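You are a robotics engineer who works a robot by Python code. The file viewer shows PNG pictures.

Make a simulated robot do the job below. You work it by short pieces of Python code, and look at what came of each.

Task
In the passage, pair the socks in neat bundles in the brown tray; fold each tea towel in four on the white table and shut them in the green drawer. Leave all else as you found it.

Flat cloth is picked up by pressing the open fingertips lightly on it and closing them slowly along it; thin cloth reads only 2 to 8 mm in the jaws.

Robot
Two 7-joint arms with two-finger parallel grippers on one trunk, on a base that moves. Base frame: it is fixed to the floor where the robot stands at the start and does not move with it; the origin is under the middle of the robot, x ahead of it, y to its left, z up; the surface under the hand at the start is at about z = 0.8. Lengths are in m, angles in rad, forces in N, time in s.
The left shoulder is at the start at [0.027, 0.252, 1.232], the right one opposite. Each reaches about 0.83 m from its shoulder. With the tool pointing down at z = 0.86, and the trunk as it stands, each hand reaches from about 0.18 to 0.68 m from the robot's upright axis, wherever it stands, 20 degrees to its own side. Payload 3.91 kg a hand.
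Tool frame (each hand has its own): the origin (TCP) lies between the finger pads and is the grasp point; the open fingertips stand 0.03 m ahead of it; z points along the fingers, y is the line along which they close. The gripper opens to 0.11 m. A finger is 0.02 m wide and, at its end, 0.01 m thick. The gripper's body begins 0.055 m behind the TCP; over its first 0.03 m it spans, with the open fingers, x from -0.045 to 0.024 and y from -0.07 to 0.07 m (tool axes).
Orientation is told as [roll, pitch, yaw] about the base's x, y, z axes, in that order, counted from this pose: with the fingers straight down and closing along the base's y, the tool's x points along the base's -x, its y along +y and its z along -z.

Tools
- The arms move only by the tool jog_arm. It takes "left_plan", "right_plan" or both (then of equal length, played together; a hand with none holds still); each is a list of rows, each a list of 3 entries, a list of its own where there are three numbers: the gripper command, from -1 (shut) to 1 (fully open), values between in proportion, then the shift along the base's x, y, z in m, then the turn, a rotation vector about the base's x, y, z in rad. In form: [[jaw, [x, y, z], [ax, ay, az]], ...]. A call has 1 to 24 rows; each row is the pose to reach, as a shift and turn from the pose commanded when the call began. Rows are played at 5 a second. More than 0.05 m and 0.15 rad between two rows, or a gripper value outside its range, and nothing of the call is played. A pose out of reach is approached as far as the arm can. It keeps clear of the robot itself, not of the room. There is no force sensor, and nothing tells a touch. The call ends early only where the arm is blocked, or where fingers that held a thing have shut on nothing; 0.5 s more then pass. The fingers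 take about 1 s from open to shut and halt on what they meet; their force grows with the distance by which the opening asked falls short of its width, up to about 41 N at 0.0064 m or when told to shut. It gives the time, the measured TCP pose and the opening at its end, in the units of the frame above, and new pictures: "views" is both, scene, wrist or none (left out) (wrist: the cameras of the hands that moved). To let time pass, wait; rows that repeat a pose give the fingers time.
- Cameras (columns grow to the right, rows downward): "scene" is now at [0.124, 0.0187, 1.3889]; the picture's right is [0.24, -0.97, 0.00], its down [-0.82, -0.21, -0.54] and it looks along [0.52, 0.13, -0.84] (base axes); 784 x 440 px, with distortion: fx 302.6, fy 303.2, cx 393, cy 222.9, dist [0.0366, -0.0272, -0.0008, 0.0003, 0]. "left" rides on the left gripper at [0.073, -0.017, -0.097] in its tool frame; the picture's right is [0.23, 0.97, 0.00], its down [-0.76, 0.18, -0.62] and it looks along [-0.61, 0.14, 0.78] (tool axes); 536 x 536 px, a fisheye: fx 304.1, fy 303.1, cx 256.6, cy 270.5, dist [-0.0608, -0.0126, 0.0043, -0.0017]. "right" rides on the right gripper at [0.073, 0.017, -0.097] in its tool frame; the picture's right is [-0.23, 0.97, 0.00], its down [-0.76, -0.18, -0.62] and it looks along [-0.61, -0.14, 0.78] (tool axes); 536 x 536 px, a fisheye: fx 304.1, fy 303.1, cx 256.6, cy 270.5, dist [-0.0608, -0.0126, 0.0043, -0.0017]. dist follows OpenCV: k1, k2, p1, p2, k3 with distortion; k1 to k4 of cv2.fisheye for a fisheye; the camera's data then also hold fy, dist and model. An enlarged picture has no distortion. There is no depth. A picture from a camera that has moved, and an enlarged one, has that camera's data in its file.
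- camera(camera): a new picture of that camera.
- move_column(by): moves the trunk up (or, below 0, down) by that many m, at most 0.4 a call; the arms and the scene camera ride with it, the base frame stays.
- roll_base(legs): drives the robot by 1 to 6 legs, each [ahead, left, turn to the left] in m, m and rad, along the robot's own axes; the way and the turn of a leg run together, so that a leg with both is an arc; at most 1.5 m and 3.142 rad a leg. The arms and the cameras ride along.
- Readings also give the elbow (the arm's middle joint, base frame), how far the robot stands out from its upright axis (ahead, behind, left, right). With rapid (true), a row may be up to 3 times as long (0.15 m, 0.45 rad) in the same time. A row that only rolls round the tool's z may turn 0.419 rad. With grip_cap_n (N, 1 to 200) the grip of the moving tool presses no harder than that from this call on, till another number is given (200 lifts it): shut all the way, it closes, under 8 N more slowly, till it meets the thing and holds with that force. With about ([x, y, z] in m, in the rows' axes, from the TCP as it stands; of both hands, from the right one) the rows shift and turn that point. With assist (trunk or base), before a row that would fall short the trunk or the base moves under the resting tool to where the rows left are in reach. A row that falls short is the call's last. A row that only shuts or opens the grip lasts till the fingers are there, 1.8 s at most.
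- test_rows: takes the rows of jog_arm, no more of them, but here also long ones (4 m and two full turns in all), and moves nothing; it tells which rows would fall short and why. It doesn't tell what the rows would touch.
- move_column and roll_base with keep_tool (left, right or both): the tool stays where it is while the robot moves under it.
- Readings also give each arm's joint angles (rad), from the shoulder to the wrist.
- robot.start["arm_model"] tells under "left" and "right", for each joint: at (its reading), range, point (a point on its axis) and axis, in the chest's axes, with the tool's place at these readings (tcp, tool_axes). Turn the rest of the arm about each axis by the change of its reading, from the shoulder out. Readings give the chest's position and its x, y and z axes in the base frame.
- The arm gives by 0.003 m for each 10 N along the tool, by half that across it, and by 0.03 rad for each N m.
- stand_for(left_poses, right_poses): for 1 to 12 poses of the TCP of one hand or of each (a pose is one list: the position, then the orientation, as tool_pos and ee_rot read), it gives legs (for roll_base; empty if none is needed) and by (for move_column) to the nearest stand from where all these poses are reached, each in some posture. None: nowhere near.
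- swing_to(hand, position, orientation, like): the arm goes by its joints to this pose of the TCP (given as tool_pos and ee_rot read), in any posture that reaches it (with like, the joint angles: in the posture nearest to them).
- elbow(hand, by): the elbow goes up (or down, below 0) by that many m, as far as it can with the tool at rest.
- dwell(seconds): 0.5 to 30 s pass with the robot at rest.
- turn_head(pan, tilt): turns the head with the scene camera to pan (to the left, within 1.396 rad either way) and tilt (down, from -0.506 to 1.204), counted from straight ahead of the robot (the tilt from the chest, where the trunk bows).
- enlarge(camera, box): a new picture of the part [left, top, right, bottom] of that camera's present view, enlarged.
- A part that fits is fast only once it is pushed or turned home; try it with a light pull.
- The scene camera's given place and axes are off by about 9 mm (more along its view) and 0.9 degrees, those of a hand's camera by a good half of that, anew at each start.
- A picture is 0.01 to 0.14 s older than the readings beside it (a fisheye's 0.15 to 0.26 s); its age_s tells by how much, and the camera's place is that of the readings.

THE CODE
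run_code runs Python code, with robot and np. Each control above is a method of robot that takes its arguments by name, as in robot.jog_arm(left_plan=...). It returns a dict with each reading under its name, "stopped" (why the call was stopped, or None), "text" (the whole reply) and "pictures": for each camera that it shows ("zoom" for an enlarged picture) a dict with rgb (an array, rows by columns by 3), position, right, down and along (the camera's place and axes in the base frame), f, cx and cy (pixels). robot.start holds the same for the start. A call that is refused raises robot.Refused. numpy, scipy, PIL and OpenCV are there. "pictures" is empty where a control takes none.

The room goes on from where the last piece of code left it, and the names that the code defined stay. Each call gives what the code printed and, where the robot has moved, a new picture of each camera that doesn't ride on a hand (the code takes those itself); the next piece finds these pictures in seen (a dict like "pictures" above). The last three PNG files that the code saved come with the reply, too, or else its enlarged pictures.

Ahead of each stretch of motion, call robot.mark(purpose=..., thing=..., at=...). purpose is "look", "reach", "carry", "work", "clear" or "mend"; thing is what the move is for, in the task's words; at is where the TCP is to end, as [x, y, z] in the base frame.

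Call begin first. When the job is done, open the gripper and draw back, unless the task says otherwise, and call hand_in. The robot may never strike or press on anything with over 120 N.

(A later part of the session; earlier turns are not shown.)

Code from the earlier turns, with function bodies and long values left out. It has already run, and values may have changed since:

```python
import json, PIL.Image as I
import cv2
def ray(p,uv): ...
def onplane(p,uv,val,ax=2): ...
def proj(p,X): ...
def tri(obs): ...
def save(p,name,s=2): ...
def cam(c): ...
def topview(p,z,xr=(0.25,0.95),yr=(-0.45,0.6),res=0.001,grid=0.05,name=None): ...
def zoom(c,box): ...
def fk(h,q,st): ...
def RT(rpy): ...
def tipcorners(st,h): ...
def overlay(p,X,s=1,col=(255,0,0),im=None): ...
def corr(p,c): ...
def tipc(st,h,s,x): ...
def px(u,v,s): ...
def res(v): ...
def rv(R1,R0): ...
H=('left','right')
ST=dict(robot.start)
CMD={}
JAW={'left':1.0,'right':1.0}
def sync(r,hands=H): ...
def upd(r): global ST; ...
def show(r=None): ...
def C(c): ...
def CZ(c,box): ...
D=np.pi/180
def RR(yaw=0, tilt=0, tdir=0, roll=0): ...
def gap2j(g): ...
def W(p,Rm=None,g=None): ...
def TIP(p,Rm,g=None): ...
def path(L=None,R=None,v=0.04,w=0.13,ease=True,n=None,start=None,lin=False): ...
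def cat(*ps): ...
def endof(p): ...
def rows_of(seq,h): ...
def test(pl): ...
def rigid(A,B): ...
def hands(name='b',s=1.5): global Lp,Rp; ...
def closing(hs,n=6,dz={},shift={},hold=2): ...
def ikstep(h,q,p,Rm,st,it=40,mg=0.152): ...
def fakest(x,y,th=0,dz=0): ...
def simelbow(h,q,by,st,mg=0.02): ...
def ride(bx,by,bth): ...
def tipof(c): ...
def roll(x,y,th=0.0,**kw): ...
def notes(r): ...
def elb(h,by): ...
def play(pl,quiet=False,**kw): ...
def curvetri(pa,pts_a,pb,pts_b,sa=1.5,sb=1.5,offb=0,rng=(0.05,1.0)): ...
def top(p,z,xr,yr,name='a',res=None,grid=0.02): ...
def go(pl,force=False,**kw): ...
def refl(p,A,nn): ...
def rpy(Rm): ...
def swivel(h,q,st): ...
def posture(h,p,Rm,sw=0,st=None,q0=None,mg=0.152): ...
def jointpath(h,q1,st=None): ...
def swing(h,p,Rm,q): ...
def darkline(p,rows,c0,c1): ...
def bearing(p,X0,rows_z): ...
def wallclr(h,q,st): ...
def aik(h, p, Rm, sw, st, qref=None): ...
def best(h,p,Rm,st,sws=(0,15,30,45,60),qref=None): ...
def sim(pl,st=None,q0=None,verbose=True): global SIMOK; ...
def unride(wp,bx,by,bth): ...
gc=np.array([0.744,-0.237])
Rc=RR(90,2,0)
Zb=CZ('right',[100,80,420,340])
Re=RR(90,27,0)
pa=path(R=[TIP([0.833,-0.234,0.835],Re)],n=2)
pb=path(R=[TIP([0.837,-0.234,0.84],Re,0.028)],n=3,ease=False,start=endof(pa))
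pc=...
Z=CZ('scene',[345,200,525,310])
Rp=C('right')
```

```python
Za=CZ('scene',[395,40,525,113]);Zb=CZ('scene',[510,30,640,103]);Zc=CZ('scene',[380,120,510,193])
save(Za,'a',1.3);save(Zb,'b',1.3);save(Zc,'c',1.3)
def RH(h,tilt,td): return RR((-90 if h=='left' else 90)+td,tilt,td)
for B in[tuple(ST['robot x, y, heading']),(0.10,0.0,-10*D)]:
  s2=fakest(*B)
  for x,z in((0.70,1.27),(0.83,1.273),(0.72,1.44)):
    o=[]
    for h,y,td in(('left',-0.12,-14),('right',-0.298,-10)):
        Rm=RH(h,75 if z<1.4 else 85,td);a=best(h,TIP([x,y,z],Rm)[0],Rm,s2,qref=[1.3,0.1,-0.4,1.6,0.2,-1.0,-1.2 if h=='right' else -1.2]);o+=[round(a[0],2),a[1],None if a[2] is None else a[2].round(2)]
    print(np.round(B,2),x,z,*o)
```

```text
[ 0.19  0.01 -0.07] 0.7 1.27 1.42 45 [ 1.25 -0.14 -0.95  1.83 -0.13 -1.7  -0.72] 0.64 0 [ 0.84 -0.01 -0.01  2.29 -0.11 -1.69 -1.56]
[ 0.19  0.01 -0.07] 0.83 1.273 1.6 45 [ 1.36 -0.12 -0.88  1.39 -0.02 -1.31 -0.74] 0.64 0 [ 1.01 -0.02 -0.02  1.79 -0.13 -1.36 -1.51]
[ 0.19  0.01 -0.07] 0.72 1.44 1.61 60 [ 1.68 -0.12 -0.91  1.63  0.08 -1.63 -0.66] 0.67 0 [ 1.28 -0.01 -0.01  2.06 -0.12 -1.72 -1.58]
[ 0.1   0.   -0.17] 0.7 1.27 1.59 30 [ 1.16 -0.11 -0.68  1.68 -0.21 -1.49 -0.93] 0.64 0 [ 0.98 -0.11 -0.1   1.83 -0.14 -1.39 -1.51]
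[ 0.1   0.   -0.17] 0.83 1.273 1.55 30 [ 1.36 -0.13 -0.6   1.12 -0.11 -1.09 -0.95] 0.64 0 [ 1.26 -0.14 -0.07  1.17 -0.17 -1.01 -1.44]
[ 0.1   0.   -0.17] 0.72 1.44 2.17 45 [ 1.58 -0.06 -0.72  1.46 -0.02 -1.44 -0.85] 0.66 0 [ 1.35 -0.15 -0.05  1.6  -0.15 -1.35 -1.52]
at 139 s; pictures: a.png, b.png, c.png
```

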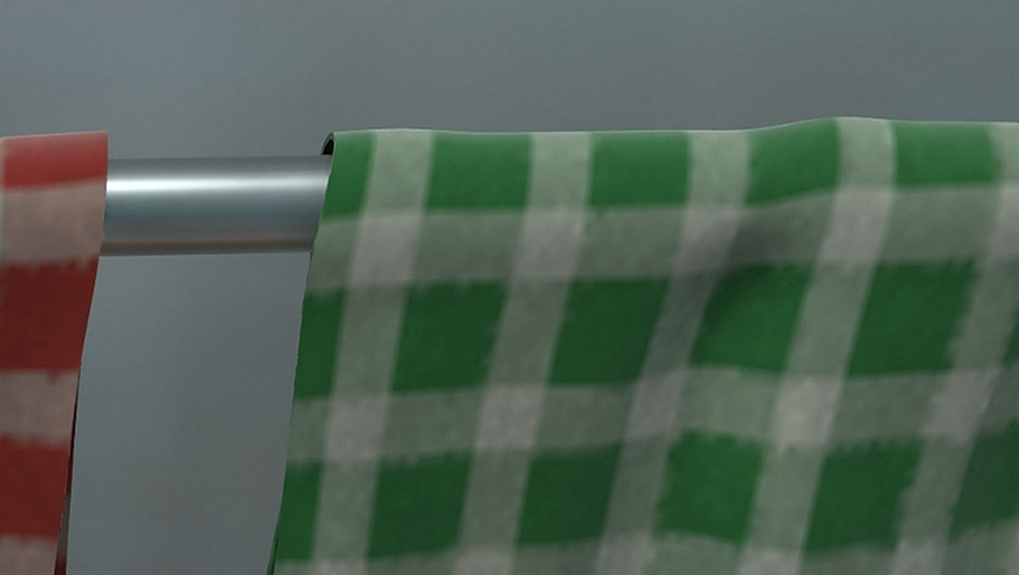

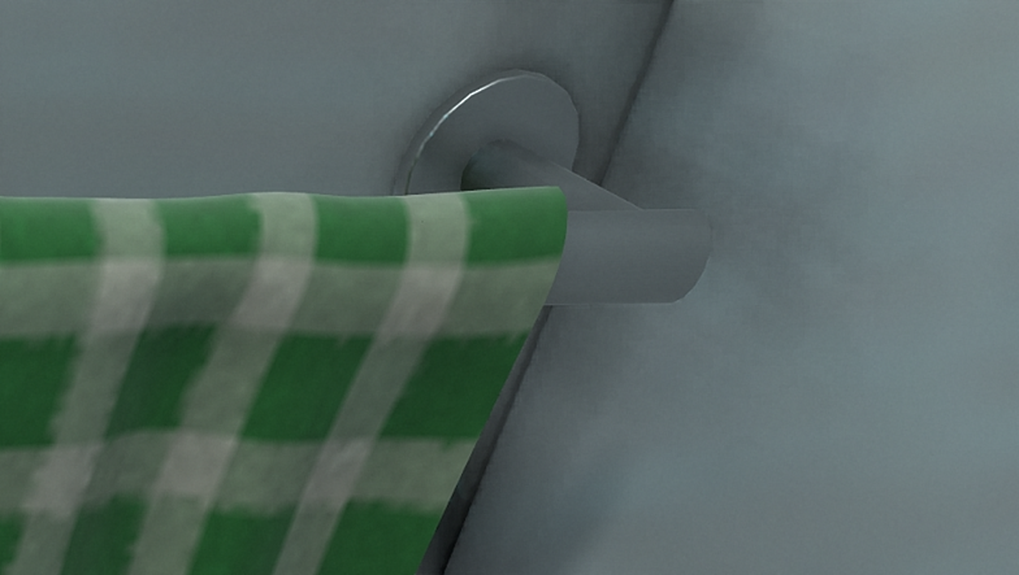

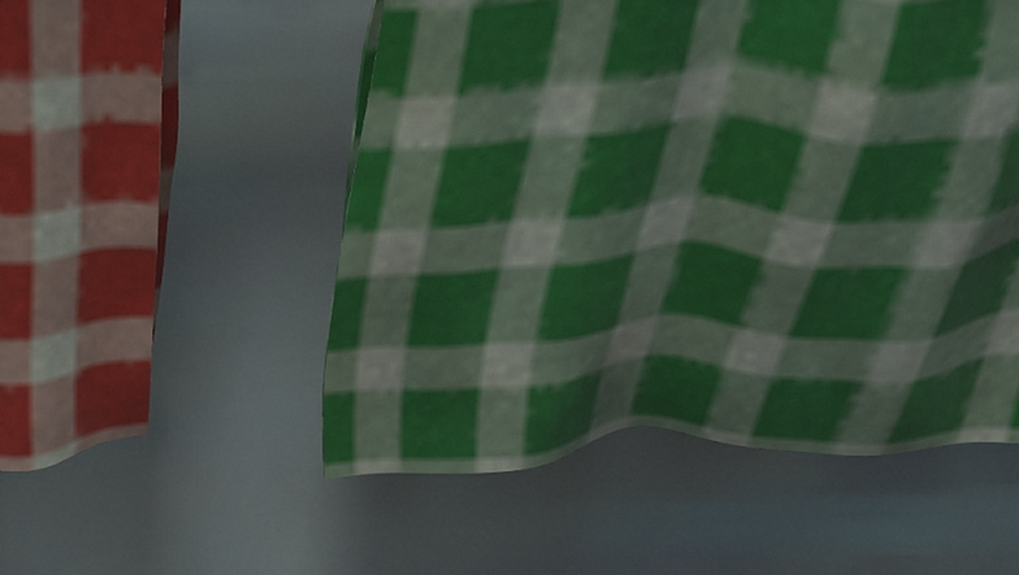

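```python
robot.mark(purpose='reach',thing='green tea towel',at=[0.80,-0.12,1.275])
Rgl=RH('left',78,-14);Rgr=RH('right',78,-14)
pa=path(L=[TIP([0.67,0.05,1.06],RR(-50,50,-8),0.038),TIP([0.70,-0.088,1.245],RH('left',80,-14),0.04)],R=[TIP([0.70,-0.262,1.10],RH('right',64,-9),0.038),TIP([0.70,-0.266,1.245],RH('right',80,-14),0.04)],v=0.045,w=0.145)
sim(pa);t=test(pa)
```

```text
sim left n 16 wall clr 0.096 @ 0 elb y 0.257 0.367 zmin 0.983 maxerr 0.0 q2min 0.14 q [ 1.5   0.14 -1.31  1.97  0.06 -1.66 -0.27]
 sim right n 16 wall clr 0.042 @ 0 elb y -0.251 -0.228 zmin 0.944 maxerr 0.0001 q2min -0.07 q [ 0.69 -0.07 -0.14  2.31 -0.32 -1.5  -1.47]
 test: every row is in reach
at 139 s; pictures: scene
```

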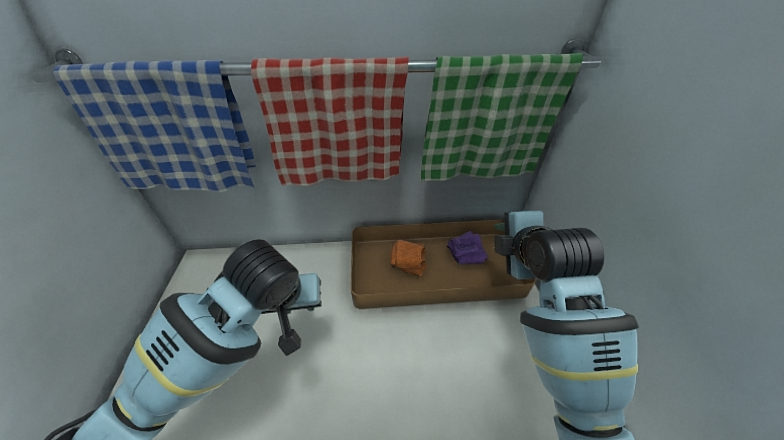

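```python
pa=path(L=[TIP([0.67,0.04,1.03],RR(-50,50,-8),0.038),TIP([0.70,-0.075,1.17],RH('left',78,-14),0.04)],R=[TIP([0.70,-0.262,1.07],RH('right',64,-9),0.038),TIP([0.70,-0.268,1.17],RH('right',78,-14),0.04)],v=0.045,w=0.145)
go(pa);hands('a')
```

```text
sim left n 16 wall clr 0.097 @ 0 elb y 0.277 0.366 zmin 0.983 maxerr 0.0 q2min 0.2 q [ 1.37  0.2  -1.4   1.99 -0.05 -1.61 -0.22]
 sim right n 16 wall clr 0.042 @ 0 elb y -0.251 -0.224 zmin 0.942 maxerr 0.0002 q2min -0.07 q [ 0.48 -0.07 -0.13  2.3  -0.33 -1.32 -1.44]
t 142.8 stopped None base [0.1928, 0.0105, -0.067] out [0.54, 0.28, 0.35, 0.31] chest [0.1767, 0.0113, 1.2615]
  left [0.6716, -0.0675, 1.1756] [1.363, -0.002, -1.811] gap 0.0391 elb [0.531, 0.2761, 1.151] q [1.349, 0.202, -1.386, 1.991, -0.068, -1.606, -0.232]
  right [0.6725, -0.2608, 1.1761] [-1.356, 0.004, 1.328] gap 0.0398 elb [0.3231, -0.2262, 0.9579] q [0.483, -0.066, -0.138, 2.297, -0.328, -1.323, -1.433]
   err left [ 0.0001  0.0004 -0.0006] [-0.002 -0.001  0.004]
   err right [ 0.001   0.0001 -0.0001] [-0.003  0.006  0.002]
at 143 s; pictures: scene, a.png
```

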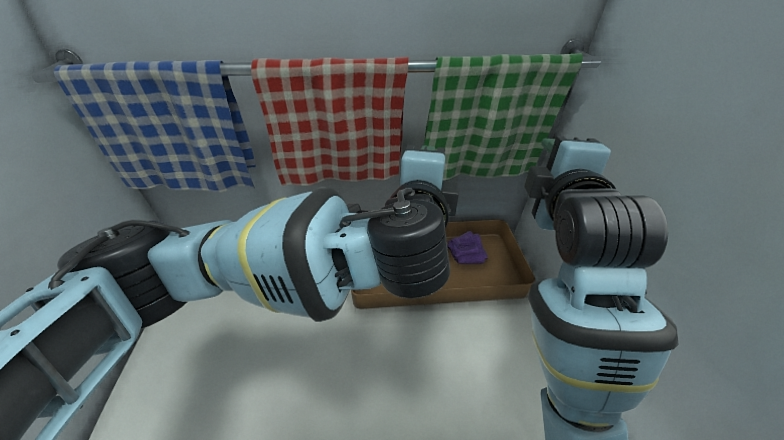

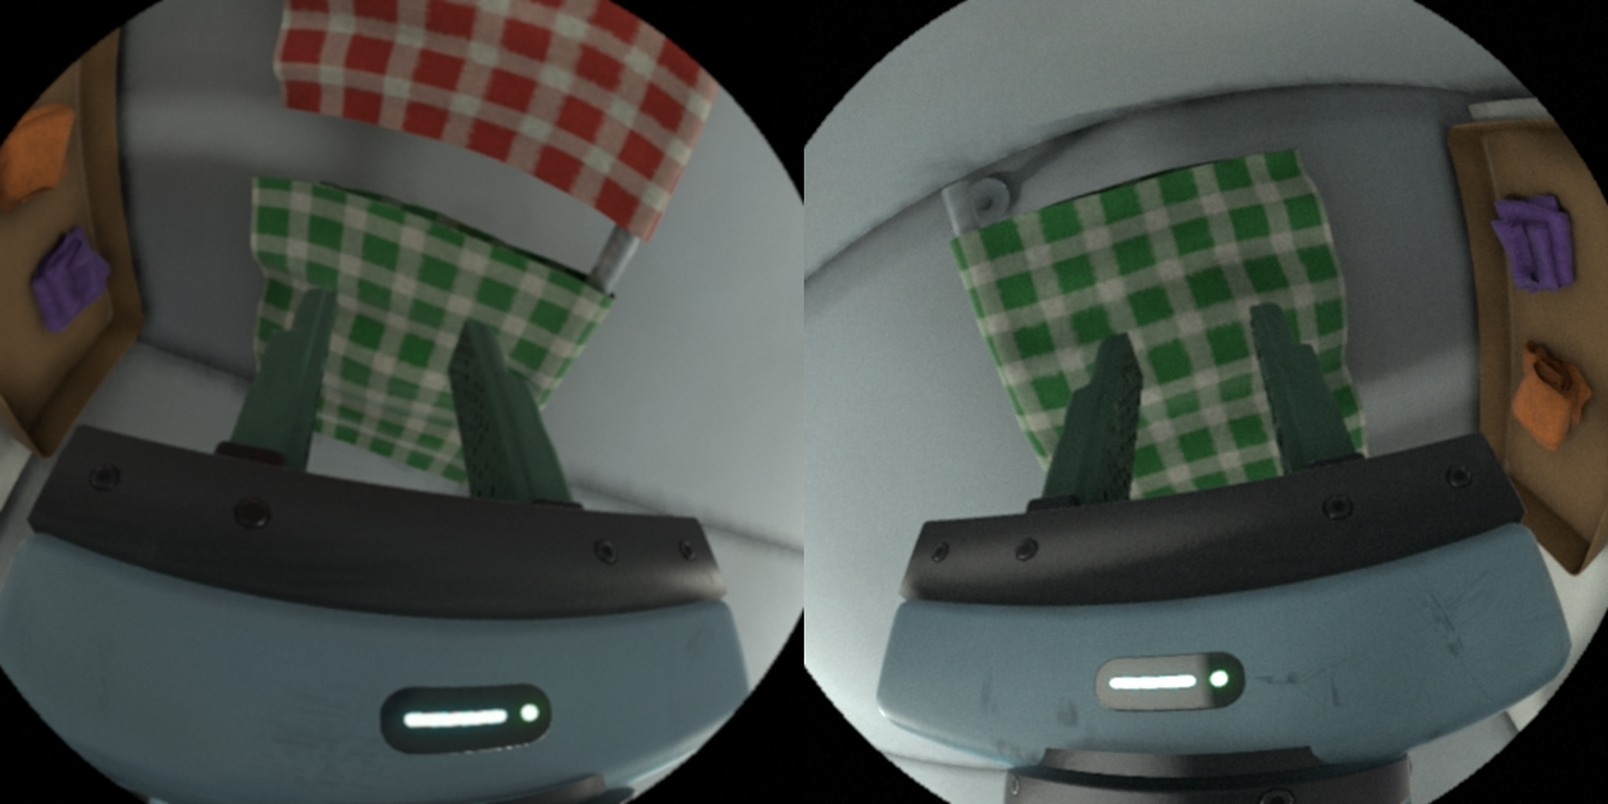

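```python
def front(p,x,yr,zr,res=0.0003,grid=0.02,name=None,gain=1.0):
    zs=np.arange(zr[1],zr[0],-res);ys=np.arange(yr[1],yr[0],-res);Zg,Y=np.meshgrid(zs,ys,indexing='ij')
    uv=proj(p,np.stack([np.full(Y.size,x),Y.ravel(),Zg.ravel()],1)).reshape(Y.shape+(2,)).astype(np.float32)
    im=np.clip(cv2.remap(p['rgb'],uv[...,0],uv[...,1],cv2.INTER_CUBIC)*float(gain),0,255).astype(np.uint8);ov=im.copy()
    gz=np.arange(np.ceil(zr[0]/grid)*grid,zr[1],grid);gy=np.arange(np.ceil(yr[0]/grid)*grid,yr[1],grid)
    for z in gz: r_=int(round((zr[1]-z)/res));cv2.line(ov,(0,r_),(im.shape[1],r_),(255,255,0),1)
    for y in gy: c=int(round((yr[1]-y)/res));cv2.line(ov,(c,0),(c,im.shape[0]),(255,255,0),1)
    im=cv2.addWeighted(im,0.75,ov,0.25,0)
    for z in gz: cv2.putText(im,'%.2f'%z,(2,int(round((zr[1]-z)/res))-2),0,0.4,(0,0,255),1)
    for y in gy: cv2.putText(im,'%.2f'%y,(int(round((yr[1]-y)/res))+1,12),0,0.4,(0,0,255),1)
    if name: I.fromarray(im).save(name+'.png')
    return im
def zoomon(c,X,half):
    p=C(c);u=proj(p,X);lo=u.min(0)-half;hi=u.max(0)+half;h_,w_=p['rgb'].shape[:2]
    return CZ(c,[int(max(lo[0],0)),int(max(lo[1],0)),int(min(hi[0],w_)),int(min(hi[1],h_))])
ZL1=zoomon('left',[[0.815,-0.09,1.06],[0.815,-0.09,1.29]],20);ZR1=zoomon('right',[[0.815,-0.33,1.06],[0.815,-0.33,1.29]],20)
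ZS1=zoomon('scene',[[0.815,-0.05,1.06],[0.815,-0.12,1.29]],10)
ims=[front(p,0.815,yr,(1.04,1.30),gain=1.4) for p,yr in((ZL1,(-0.15,-0.03)),(ZS1,(-0.15,-0.03)),(ZR1,(-0.39,-0.27)))]
save(np.hstack(ims),'a',1)
Zd=zoomon('left',[[0.815,-0.09,1.06],[0.815,-0.09,1.14]],14);save(np.clip(Zd['rgb']*1.6,0,255).astype(np.uint8),'b',1.3)
Ze=zoomon('right',[[0.815,-0.33,1.06],[0.815,-0.33,1.14]],14);save(np.clip(Ze['rgb']*1.6,0,255).astype(np.uint8),'c',1.3)
print(ZL1['position'],ZR1['position'],ZS1['position'])
```

```text
[0.5939 0.021  1.1766] [ 0.556  -0.3109  1.1808] [0.3004 0.0062 1.4267]
at 143 s; pictures: a.png, b.png, c.png
```

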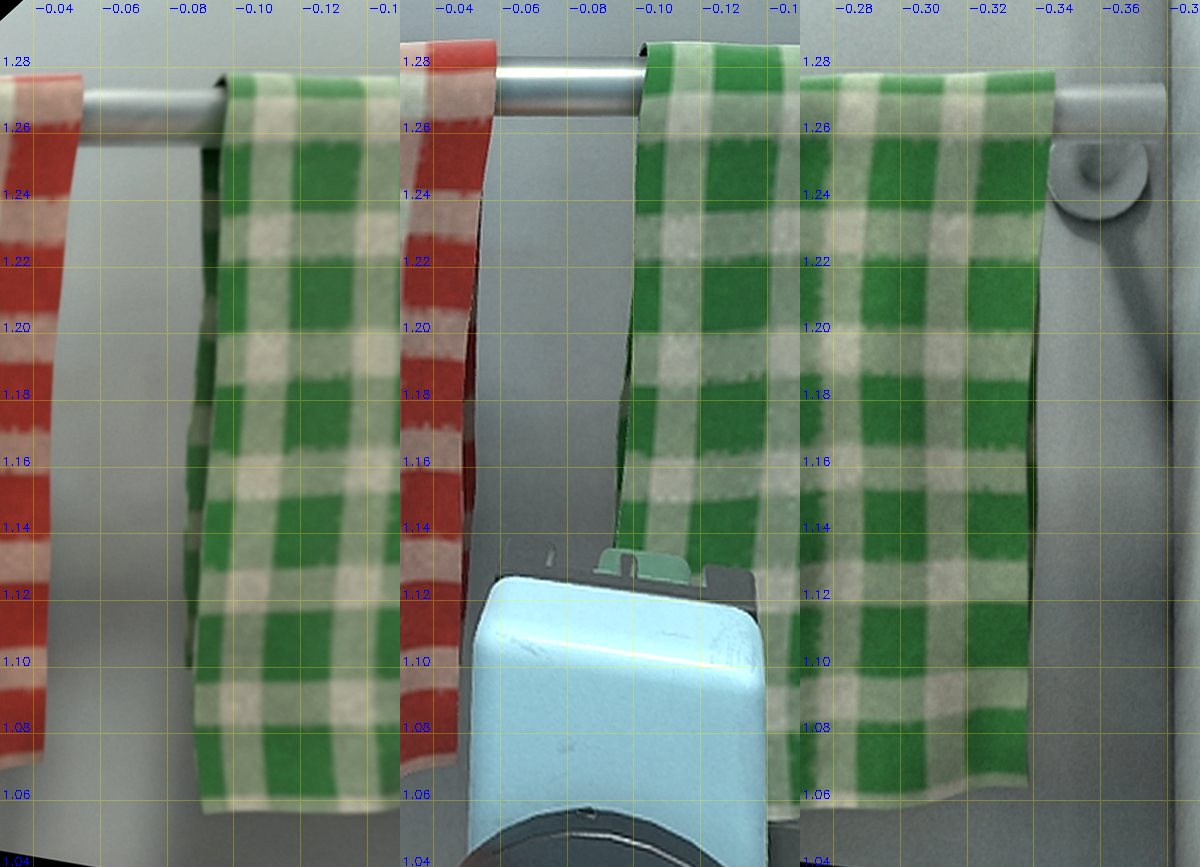

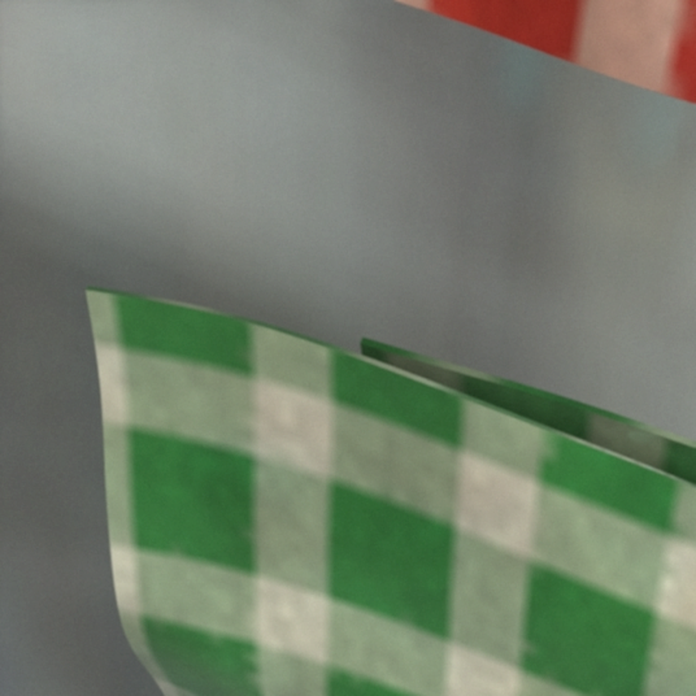

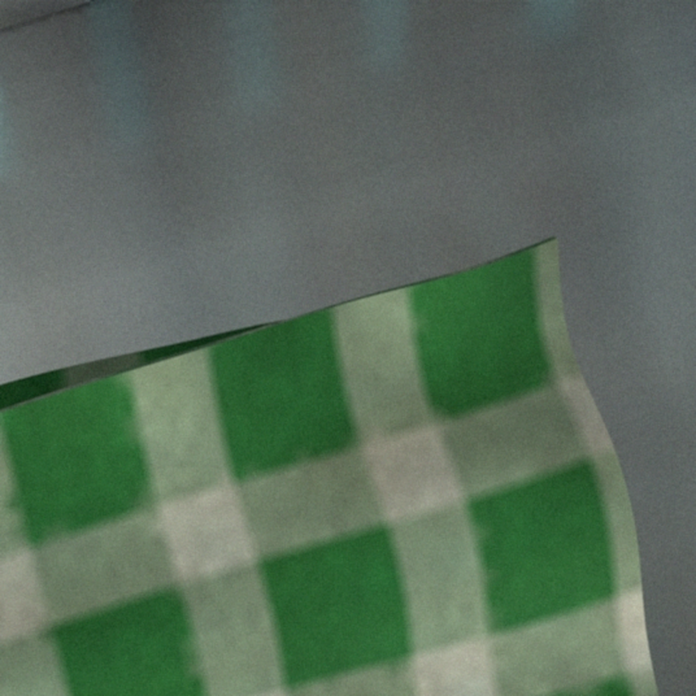

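```python
RC=np.array([0.829,1.270])
def railpose(h,y,d,tilt,td,g=None,dz=0.0,dx=0.0):
    Rm=RH(h,tilt,td);return TIP(np.array([RC[0]+dx,y,RC[1]+dz])+d*Rm[:,2],Rm,g)
gy={'left':-0.139,'right':-0.305};gtd={'left':-12,'right':-15};gtl=71
pa=path(L=[railpose('left',gy['left'],-0.085,74,-12,0.04,dz=-0.02),railpose('left',gy['left'],-0.03,gtl,gtd['left'])],R=[railpose('right',gy['right'],-0.085,74,-15,0.04,dz=-0.02),railpose('right',gy['right'],-0.03,gtl,gtd['right'])],v=0.035)
go(pa)
def railpts(y0,y1,r=0.009,n=7):
    return np.array([[RC[0],y,RC[1]+s*r] for y in np.linspace(y0,y1,n) for s in(-1,1)])
Za=CZ('left',[110,60,430,330]);Zb=CZ('right',[90,60,410,330])
save(np.hstack([overlay(Za,railpts(-0.06,-0.12),1.5),overlay(Zb,railpts(-0.32,-0.38),1.5)]),'a',1)
```

```text
sim left n 7 wall clr 0.199 @ 0 elb y 0.192 0.264 zmin 1.163 maxerr 0.0 q2min -0.05 q [ 1.6  -0.05 -1.16  1.4   0.25 -1.43 -0.47]
 sim right n 7 wall clr 0.028 @ 6 elb y -0.235 -0.223 zmin 0.969 maxerr 0.0 q2min -0.1 q [ 1.03 -0.08 -0.02  1.86 -0.26 -1.53 -1.5 ]
t 144.7 stopped None base [0.1928, 0.0105, -0.067] out [0.64, 0.28, 0.31, 0.33] chest [0.1762, 0.0112, 1.2617]
  left [0.7733, -0.1264, 1.2897] [1.243, 0.0, -1.777] gap 0.0391 elb [0.541, 0.193, 1.2391] q [1.6, -0.051, -1.162, 1.407, 0.248, -1.433, -0.468]
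  right [0.7746, -0.2901, 1.2892] [-1.239, 0.002, 1.307] gap 0.0398 elb [0.4579, -0.2369, 1.077] q [1.03, -0.073, -0.024, 1.852, -0.258, -1.524, -1.497]
   err left [-0.0002  0.0008  0.0002] [-0.001 -0.004  0.003]
   err right [ 0.0004  0.0002 -0.0003] [-0.002  0.001 -0.002]
at 145 s; pictures: scene, a.png
```

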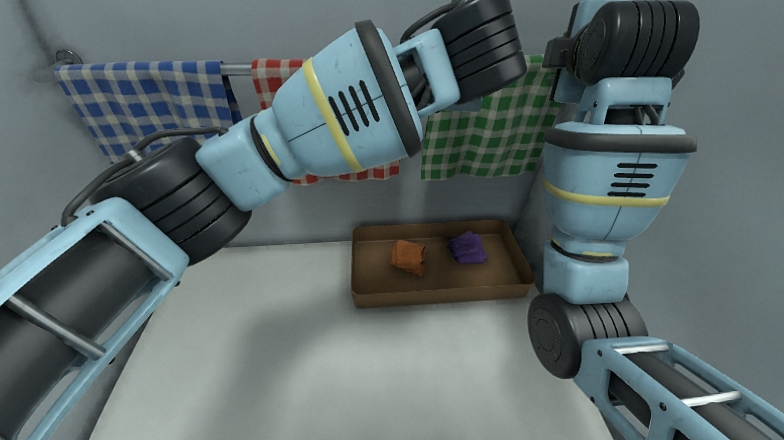

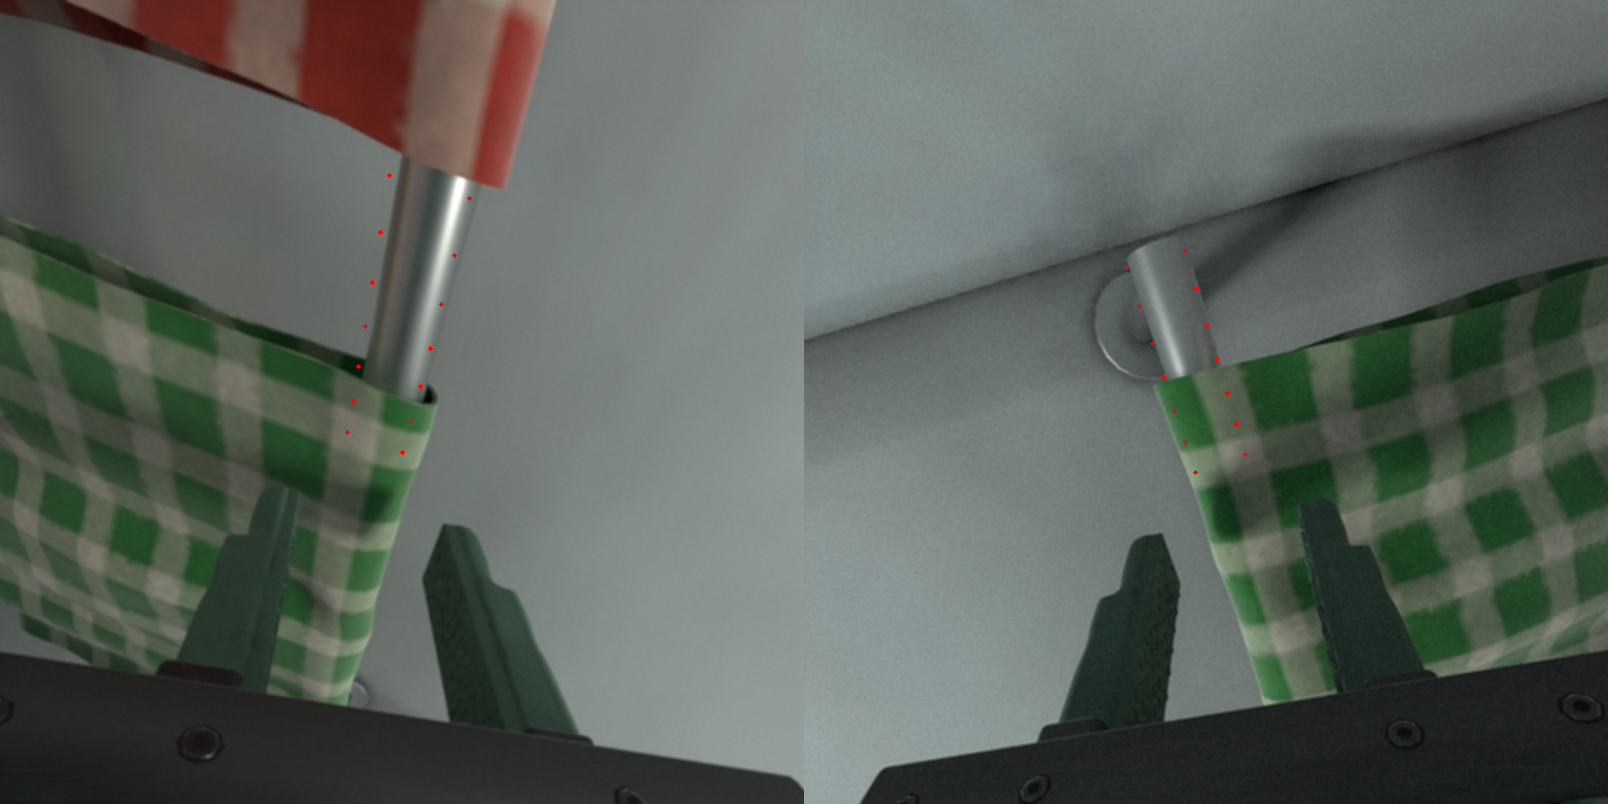

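```python
cor={'left':dict(dx=0.003,dz=0.0016),'right':dict(dx=0.0,dz=0.0005)}
def both(d,g=None,gy_=None):
    gy_=gy_ or gy
    return dict(L=[railpose('left',gy_['left'],d,gtl,gtd['left'],g,**cor['left'])],R=[railpose('right',gy_['right'],d,gtl,gtd['right'],g,**cor['right'])])
go(path(**both(0.005),v=0.014))
pl={h:[(CMD[h][0],CMD[h][1],-1.0)]*3 for h in H}
play(pl,grip_cap_n=7)
Za=CZ('left',[110,60,430,330]);Zb=CZ('right',[90,60,410,330]);save(np.hstack([Za['rgb'],Zb['rgb']]),'a',1.5)
```

```text
sim left n 4 wall clr 0.214 @ 0 elb y 0.179 0.19 zmin 1.24 maxerr 0.0001 q2min -0.09 q [ 1.61 -0.09 -1.17  1.23  0.25 -1.3  -0.5 ]
 sim right n 4 wall clr 0.019 @ 3 elb y -0.242 -0.238 zmin 1.078 maxerr 0.0001 q2min -0.07 q [ 1.05 -0.06 -0.01  1.73 -0.24 -1.42 -1.48]
t 146.0 stopped None base [0.1928, 0.0105, -0.067] out [0.68, 0.28, 0.31, 0.34] chest [0.1762, 0.011, 1.2617]
  left [0.8092, -0.1338, 1.2792] [1.243, 0.0, -1.777] gap 0.0391 elb [0.5379, 0.1789, 1.2399] q [1.602, -0.093, -1.166, 1.234, 0.239, -1.302, -0.494]
  right [0.8067, -0.2993, 1.2783] [-1.239, 0.002, 1.307] gap 0.0398 elb [0.4621, -0.2389, 1.0841] q [1.051, -0.072, 0.0, 1.723, -0.251, -1.415, -1.492]
   err left [ 0.0003  0.0003 -0.0005] [-0.001 -0.004  0.003]
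   err right [ 0.0005 -0.0004 -0.0003] [-0.002  0.001 -0.002]
t 147.9 stopped None base [0.1928, 0.0105, -0.067] out [0.67, 0.28, 0.31, 0.34] chest [0.1764, 0.011, 1.2617]
  left [0.8082, -0.1337, 1.2794] [1.241, -0.003, -1.777] gap 0.0225 elb [0.5379, 0.1789, 1.2399] q [1.602, -0.093, -1.164, 1.239, 0.239, -1.307, -0.492]
  right [0.8067, -0.299, 1.2775] [-1.234, 0.007, 1.309] gap 0.0227 elb [0.4621, -0.2389, 1.0841] q [1.052, -0.07, -0.002, 1.723, -0.25, -1.421, -1.496]
   err left [-0.0007  0.0004 -0.0003] [-0.003 -0.001  0.003]
   err right [ 0.0005 -0.0001 -0.0011] [-0.005  0.007 -0.   ]
at 148 s; pictures: scene, a.png
```

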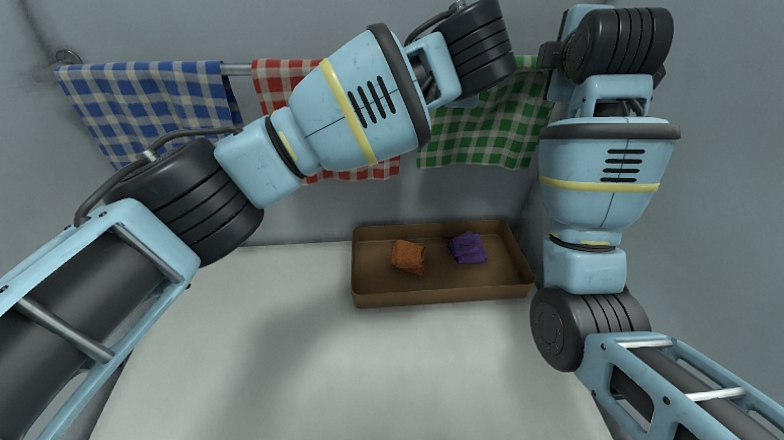

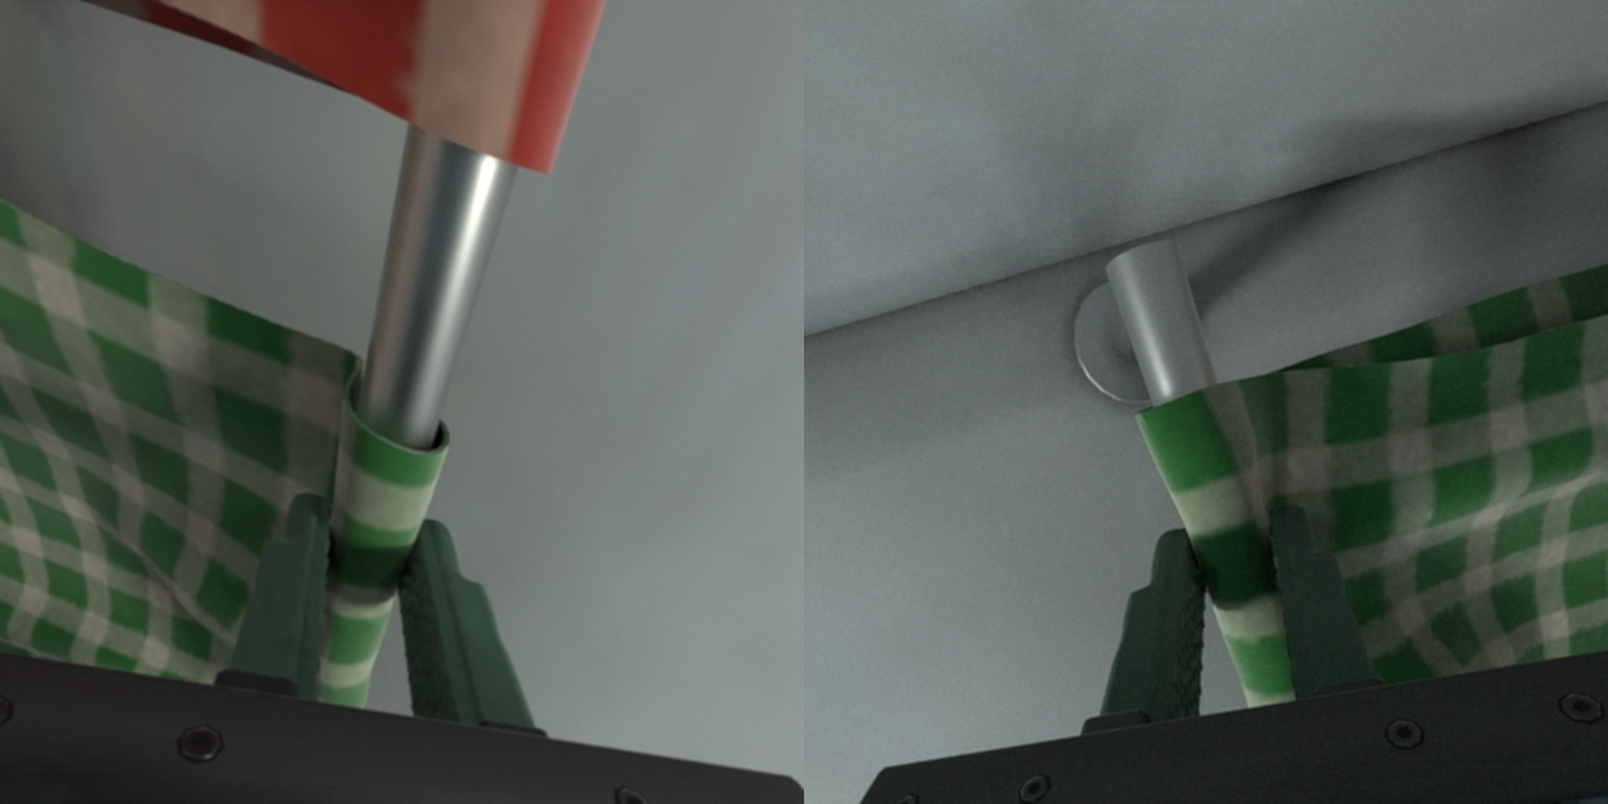

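```python
pl=path(**both(-0.017),n=9,ease=False);pl={h:s+[s[-1]]*2 for h,s in pl.items()}
play(pl)
Za=CZ('left',[110,60,430,330]);Zb=CZ('right',[90,60,410,330]);save(np.hstack([Za['rgb'],Zb['rgb']]),'a',1.5)
```

```text
NOTE ['stopped in row 9 (right hand): the held thing left the tool; the commanded pose is now the measured one']
t 150.4 stopped stopped in row 9 (right hand): the held thing left the tool; the commanded pose is now the measured one base [0.1929, 0.0105, -0.067] out [0.65, 0.28, 0.31, 0.33] chest [0.1764, 0.0112, 1.2617]
  left [0.7901, -0.1288, 1.2859] [1.238, 0.0, -1.78] gap 0.0113 elb [0.5403, 0.187, 1.2389] q [1.6, -0.068, -1.157, 1.332, 0.248, -1.377, -0.489]
  right [0.7885, -0.2936, 1.2843] [-1.234, 0.0, 1.309] gap 0.0106 elb [0.46, -0.2359, 1.0811] q [1.04, -0.077, -0.01, 1.796, -0.255, -1.482, -1.499]
Traceback (most recent call last):
  File "code82", line 3, in <module>
    play(pl)
    ~~~~^^^^
  File "code26", line 22, in play
    sync(r,pl.keys());show();raise RuntimeError('stopped')
                             ^^^^^^^^^^^^^^^^^^^^^^^^^^^^^
RuntimeError: stopped
at 150 s; pictures: scene
```

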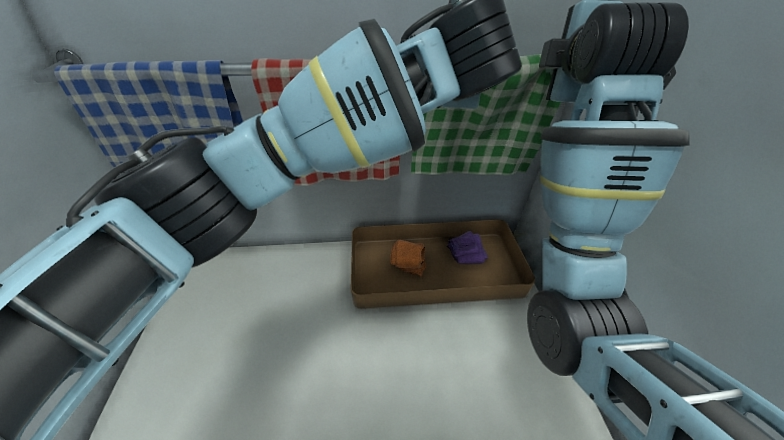

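```python
Za=CZ('left',[110,60,430,330]);Zb=CZ('right',[90,60,410,330]);save(np.hstack([Za['rgb'],Zb['rgb']]),'a',1.5)
r=robot.camera(camera='scene');print(r.get('left_finger_gap'),r.get('right_finger_gap'))
```

```text
None None
at 152 s; pictures: a.png
```

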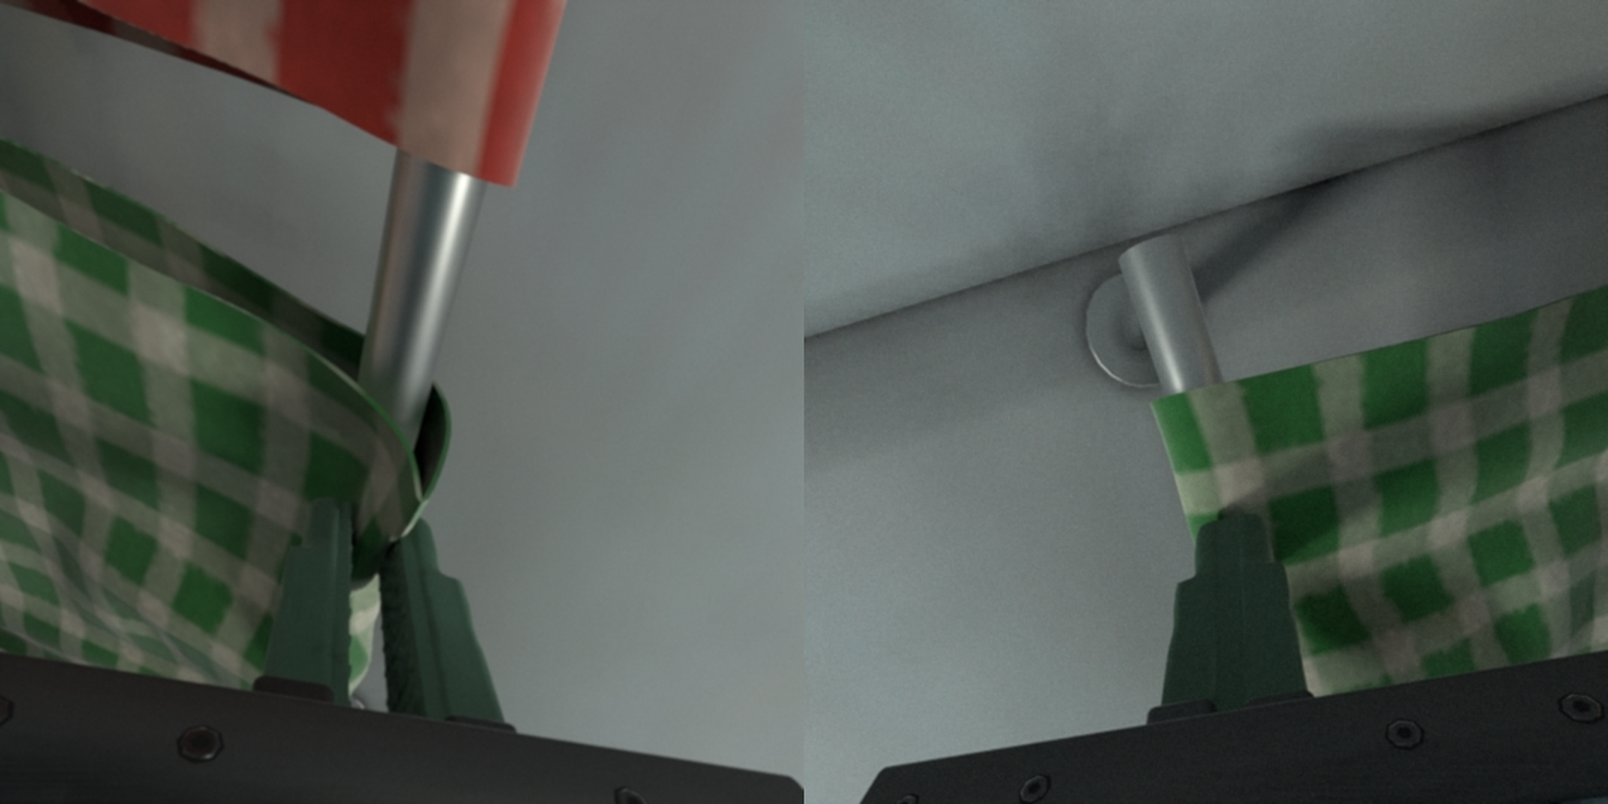

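```python
robot.mark(purpose='mend',thing='green tea towel',at=[0.79,-0.294,1.284])
JAW['left']=JAW['right']=-1.0
play({'left':[(CMD['left'][0],CMD['left'][1],-1.0)]},grip_cap_n=200)
def rp(h,d,g=None): return railpose(h,gy[h],d,gtl,gtd[h],g,**cor[h])
pa=path(R=[rp('right',-0.019,0.04)],n=2,ease=False)
pb=path(R=[rp('right',0.009)],v=0.014,start=endof(pa))
play(cat(pa,pb),grip_cap_n=12)
play({'right':[(CMD['right'][0],CMD['right'][1],-1.0)]})
Za=CZ('left',[110,60,430,330]);Zb=CZ('right',[90,60,410,330]);save(np.hstack([Za['rgb'],Zb['rgb']]),'a',1.5)
```

```text
t 152.9 stopped None base [0.1928, 0.0105, -0.067] out [0.65, 0.28, 0.31, 0.33] chest [0.176, 0.0111, 1.2617]
  left [0.7891, -0.1291, 1.2854] [1.236, 0.0, -1.78] gap 0.0034 elb [0.5403, 0.187, 1.2389] q [1.599, -0.068, -1.157, 1.333, 0.248, -1.377, -0.489]
  right [0.7881, -0.2937, 1.2845] [-1.234, 0.0, 1.309] gap 0.0 elb [0.46, -0.2359, 1.0811] q [1.04, -0.077, -0.01, 1.796, -0.255, -1.482, -1.499]
   err left [-0.001  -0.0003 -0.0005] [ 0.     0.002 -0.   ]
t 154.3 stopped None base [0.1928, 0.0105, -0.067] out [0.68, 0.28, 0.31, 0.34] chest [0.176, 0.0111, 1.2617]
  left [0.7893, -0.1289, 1.2857] [1.236, 0.0, -1.78] gap 0.0036 elb [0.5403, 0.187, 1.2389] q [1.599, -0.068, -1.155, 1.333, 0.25, -1.379, -0.489]
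  right [0.8095, -0.3004, 1.278] [-1.234, -0.002, 1.309] gap 0.04 elb [0.463, -0.241, 1.0848] q [1.058, -0.063, -0.002, 1.709, -0.241, -1.414, -1.485]
   err right [-0.0003 -0.0005  0.0007] [0.003 0.004 0.   ]
t 155.8 stopped None base [0.1928, 0.0105, -0.067] out [0.68, 0.28, 0.31, 0.34] chest [0.176, 0.0111, 1.2617]
  left [0.7891, -0.1289, 1.2859] [1.236, 0.0, -1.778] gap 0.0036 elb [0.5403, 0.187, 1.2389] q [1.6, -0.068, -1.155, 1.333, 0.25, -1.379, -0.489]
  right [0.8092, -0.2998, 1.2761] [-1.234, 0.002, 1.311] gap 0.022 elb [0.4622, -0.242, 1.0841] q [1.054, -0.061, -0.005, 1.712, -0.241, -1.412, -1.485]
   err right [-0.0006  0.0001 -0.0012] [-0.001  0.006  0.002]
at 156 s; pictures: scene, a.png
```

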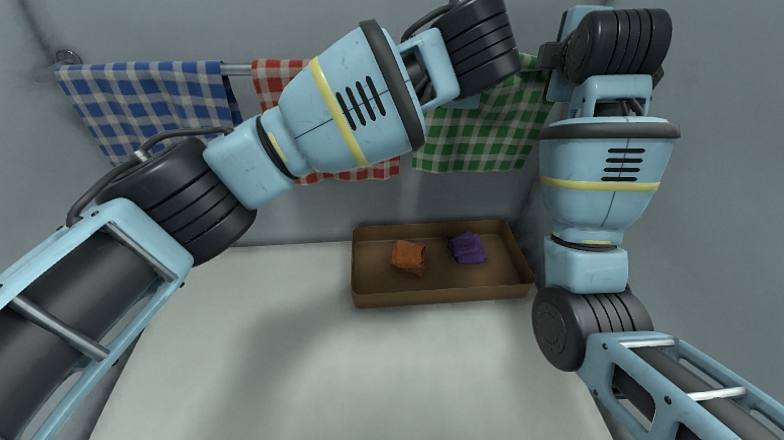

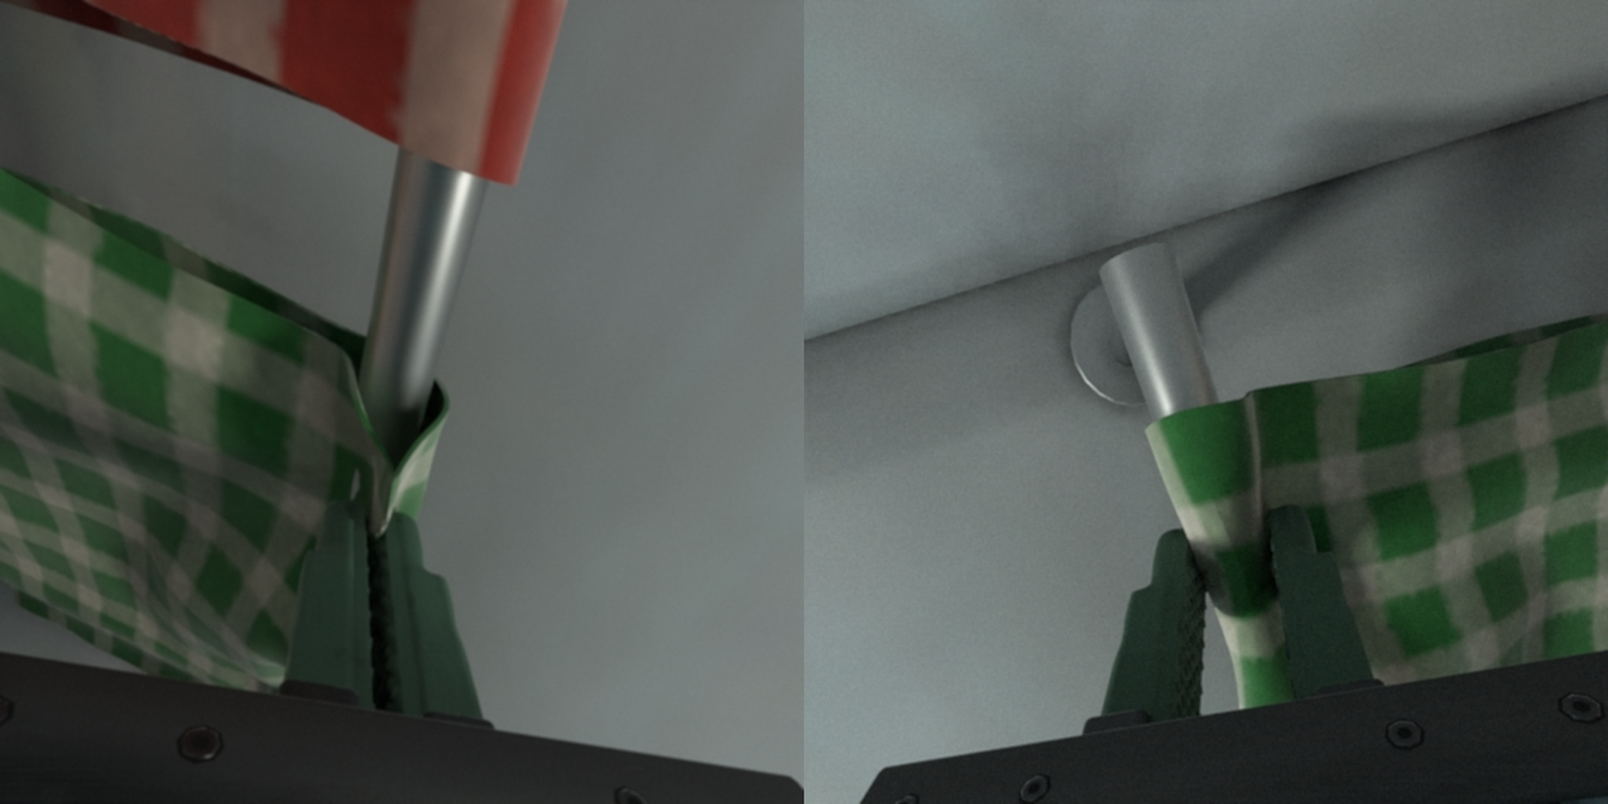

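```python
cor['right']['dz']=-0.0005
def playsoft(pl,**kw):
    try: play(pl,**kw)
    except RuntimeError as e: print('!!',e)
pl=path(R=[rp('right',-0.014)],n=15,ease=False)
playsoft(pl)
Za=CZ('left',[110,60,430,330]);Zb=CZ('right',[90,60,410,330]);save(np.hstack([Za['rgb'],Zb['rgb']]),'a',1.5)
```

```text
t 159.7 stopped None base [0.1929, 0.0105, -0.067] out [0.65, 0.28, 0.31, 0.33] chest [0.1754, 0.0116, 1.2617]
  left [0.7889, -0.1287, 1.2851] [1.236, 0.0, -1.78] gap 0.0034 elb [0.5403, 0.187, 1.2389] q [1.597, -0.068, -1.157, 1.332, 0.25, -1.377, -0.489]
  right [0.7873, -0.2937, 1.2864] [-1.248, 0.0, 1.313] gap 0.0023 elb [0.4591, -0.2391, 1.0791] q [1.035, -0.066, -0.017, 1.801, -0.246, -1.473, -1.492]
   err right [-0.0015  0.0005  0.0026] [-0.002 -0.009  0.004]
at 160 s; pictures: scene, a.png
```

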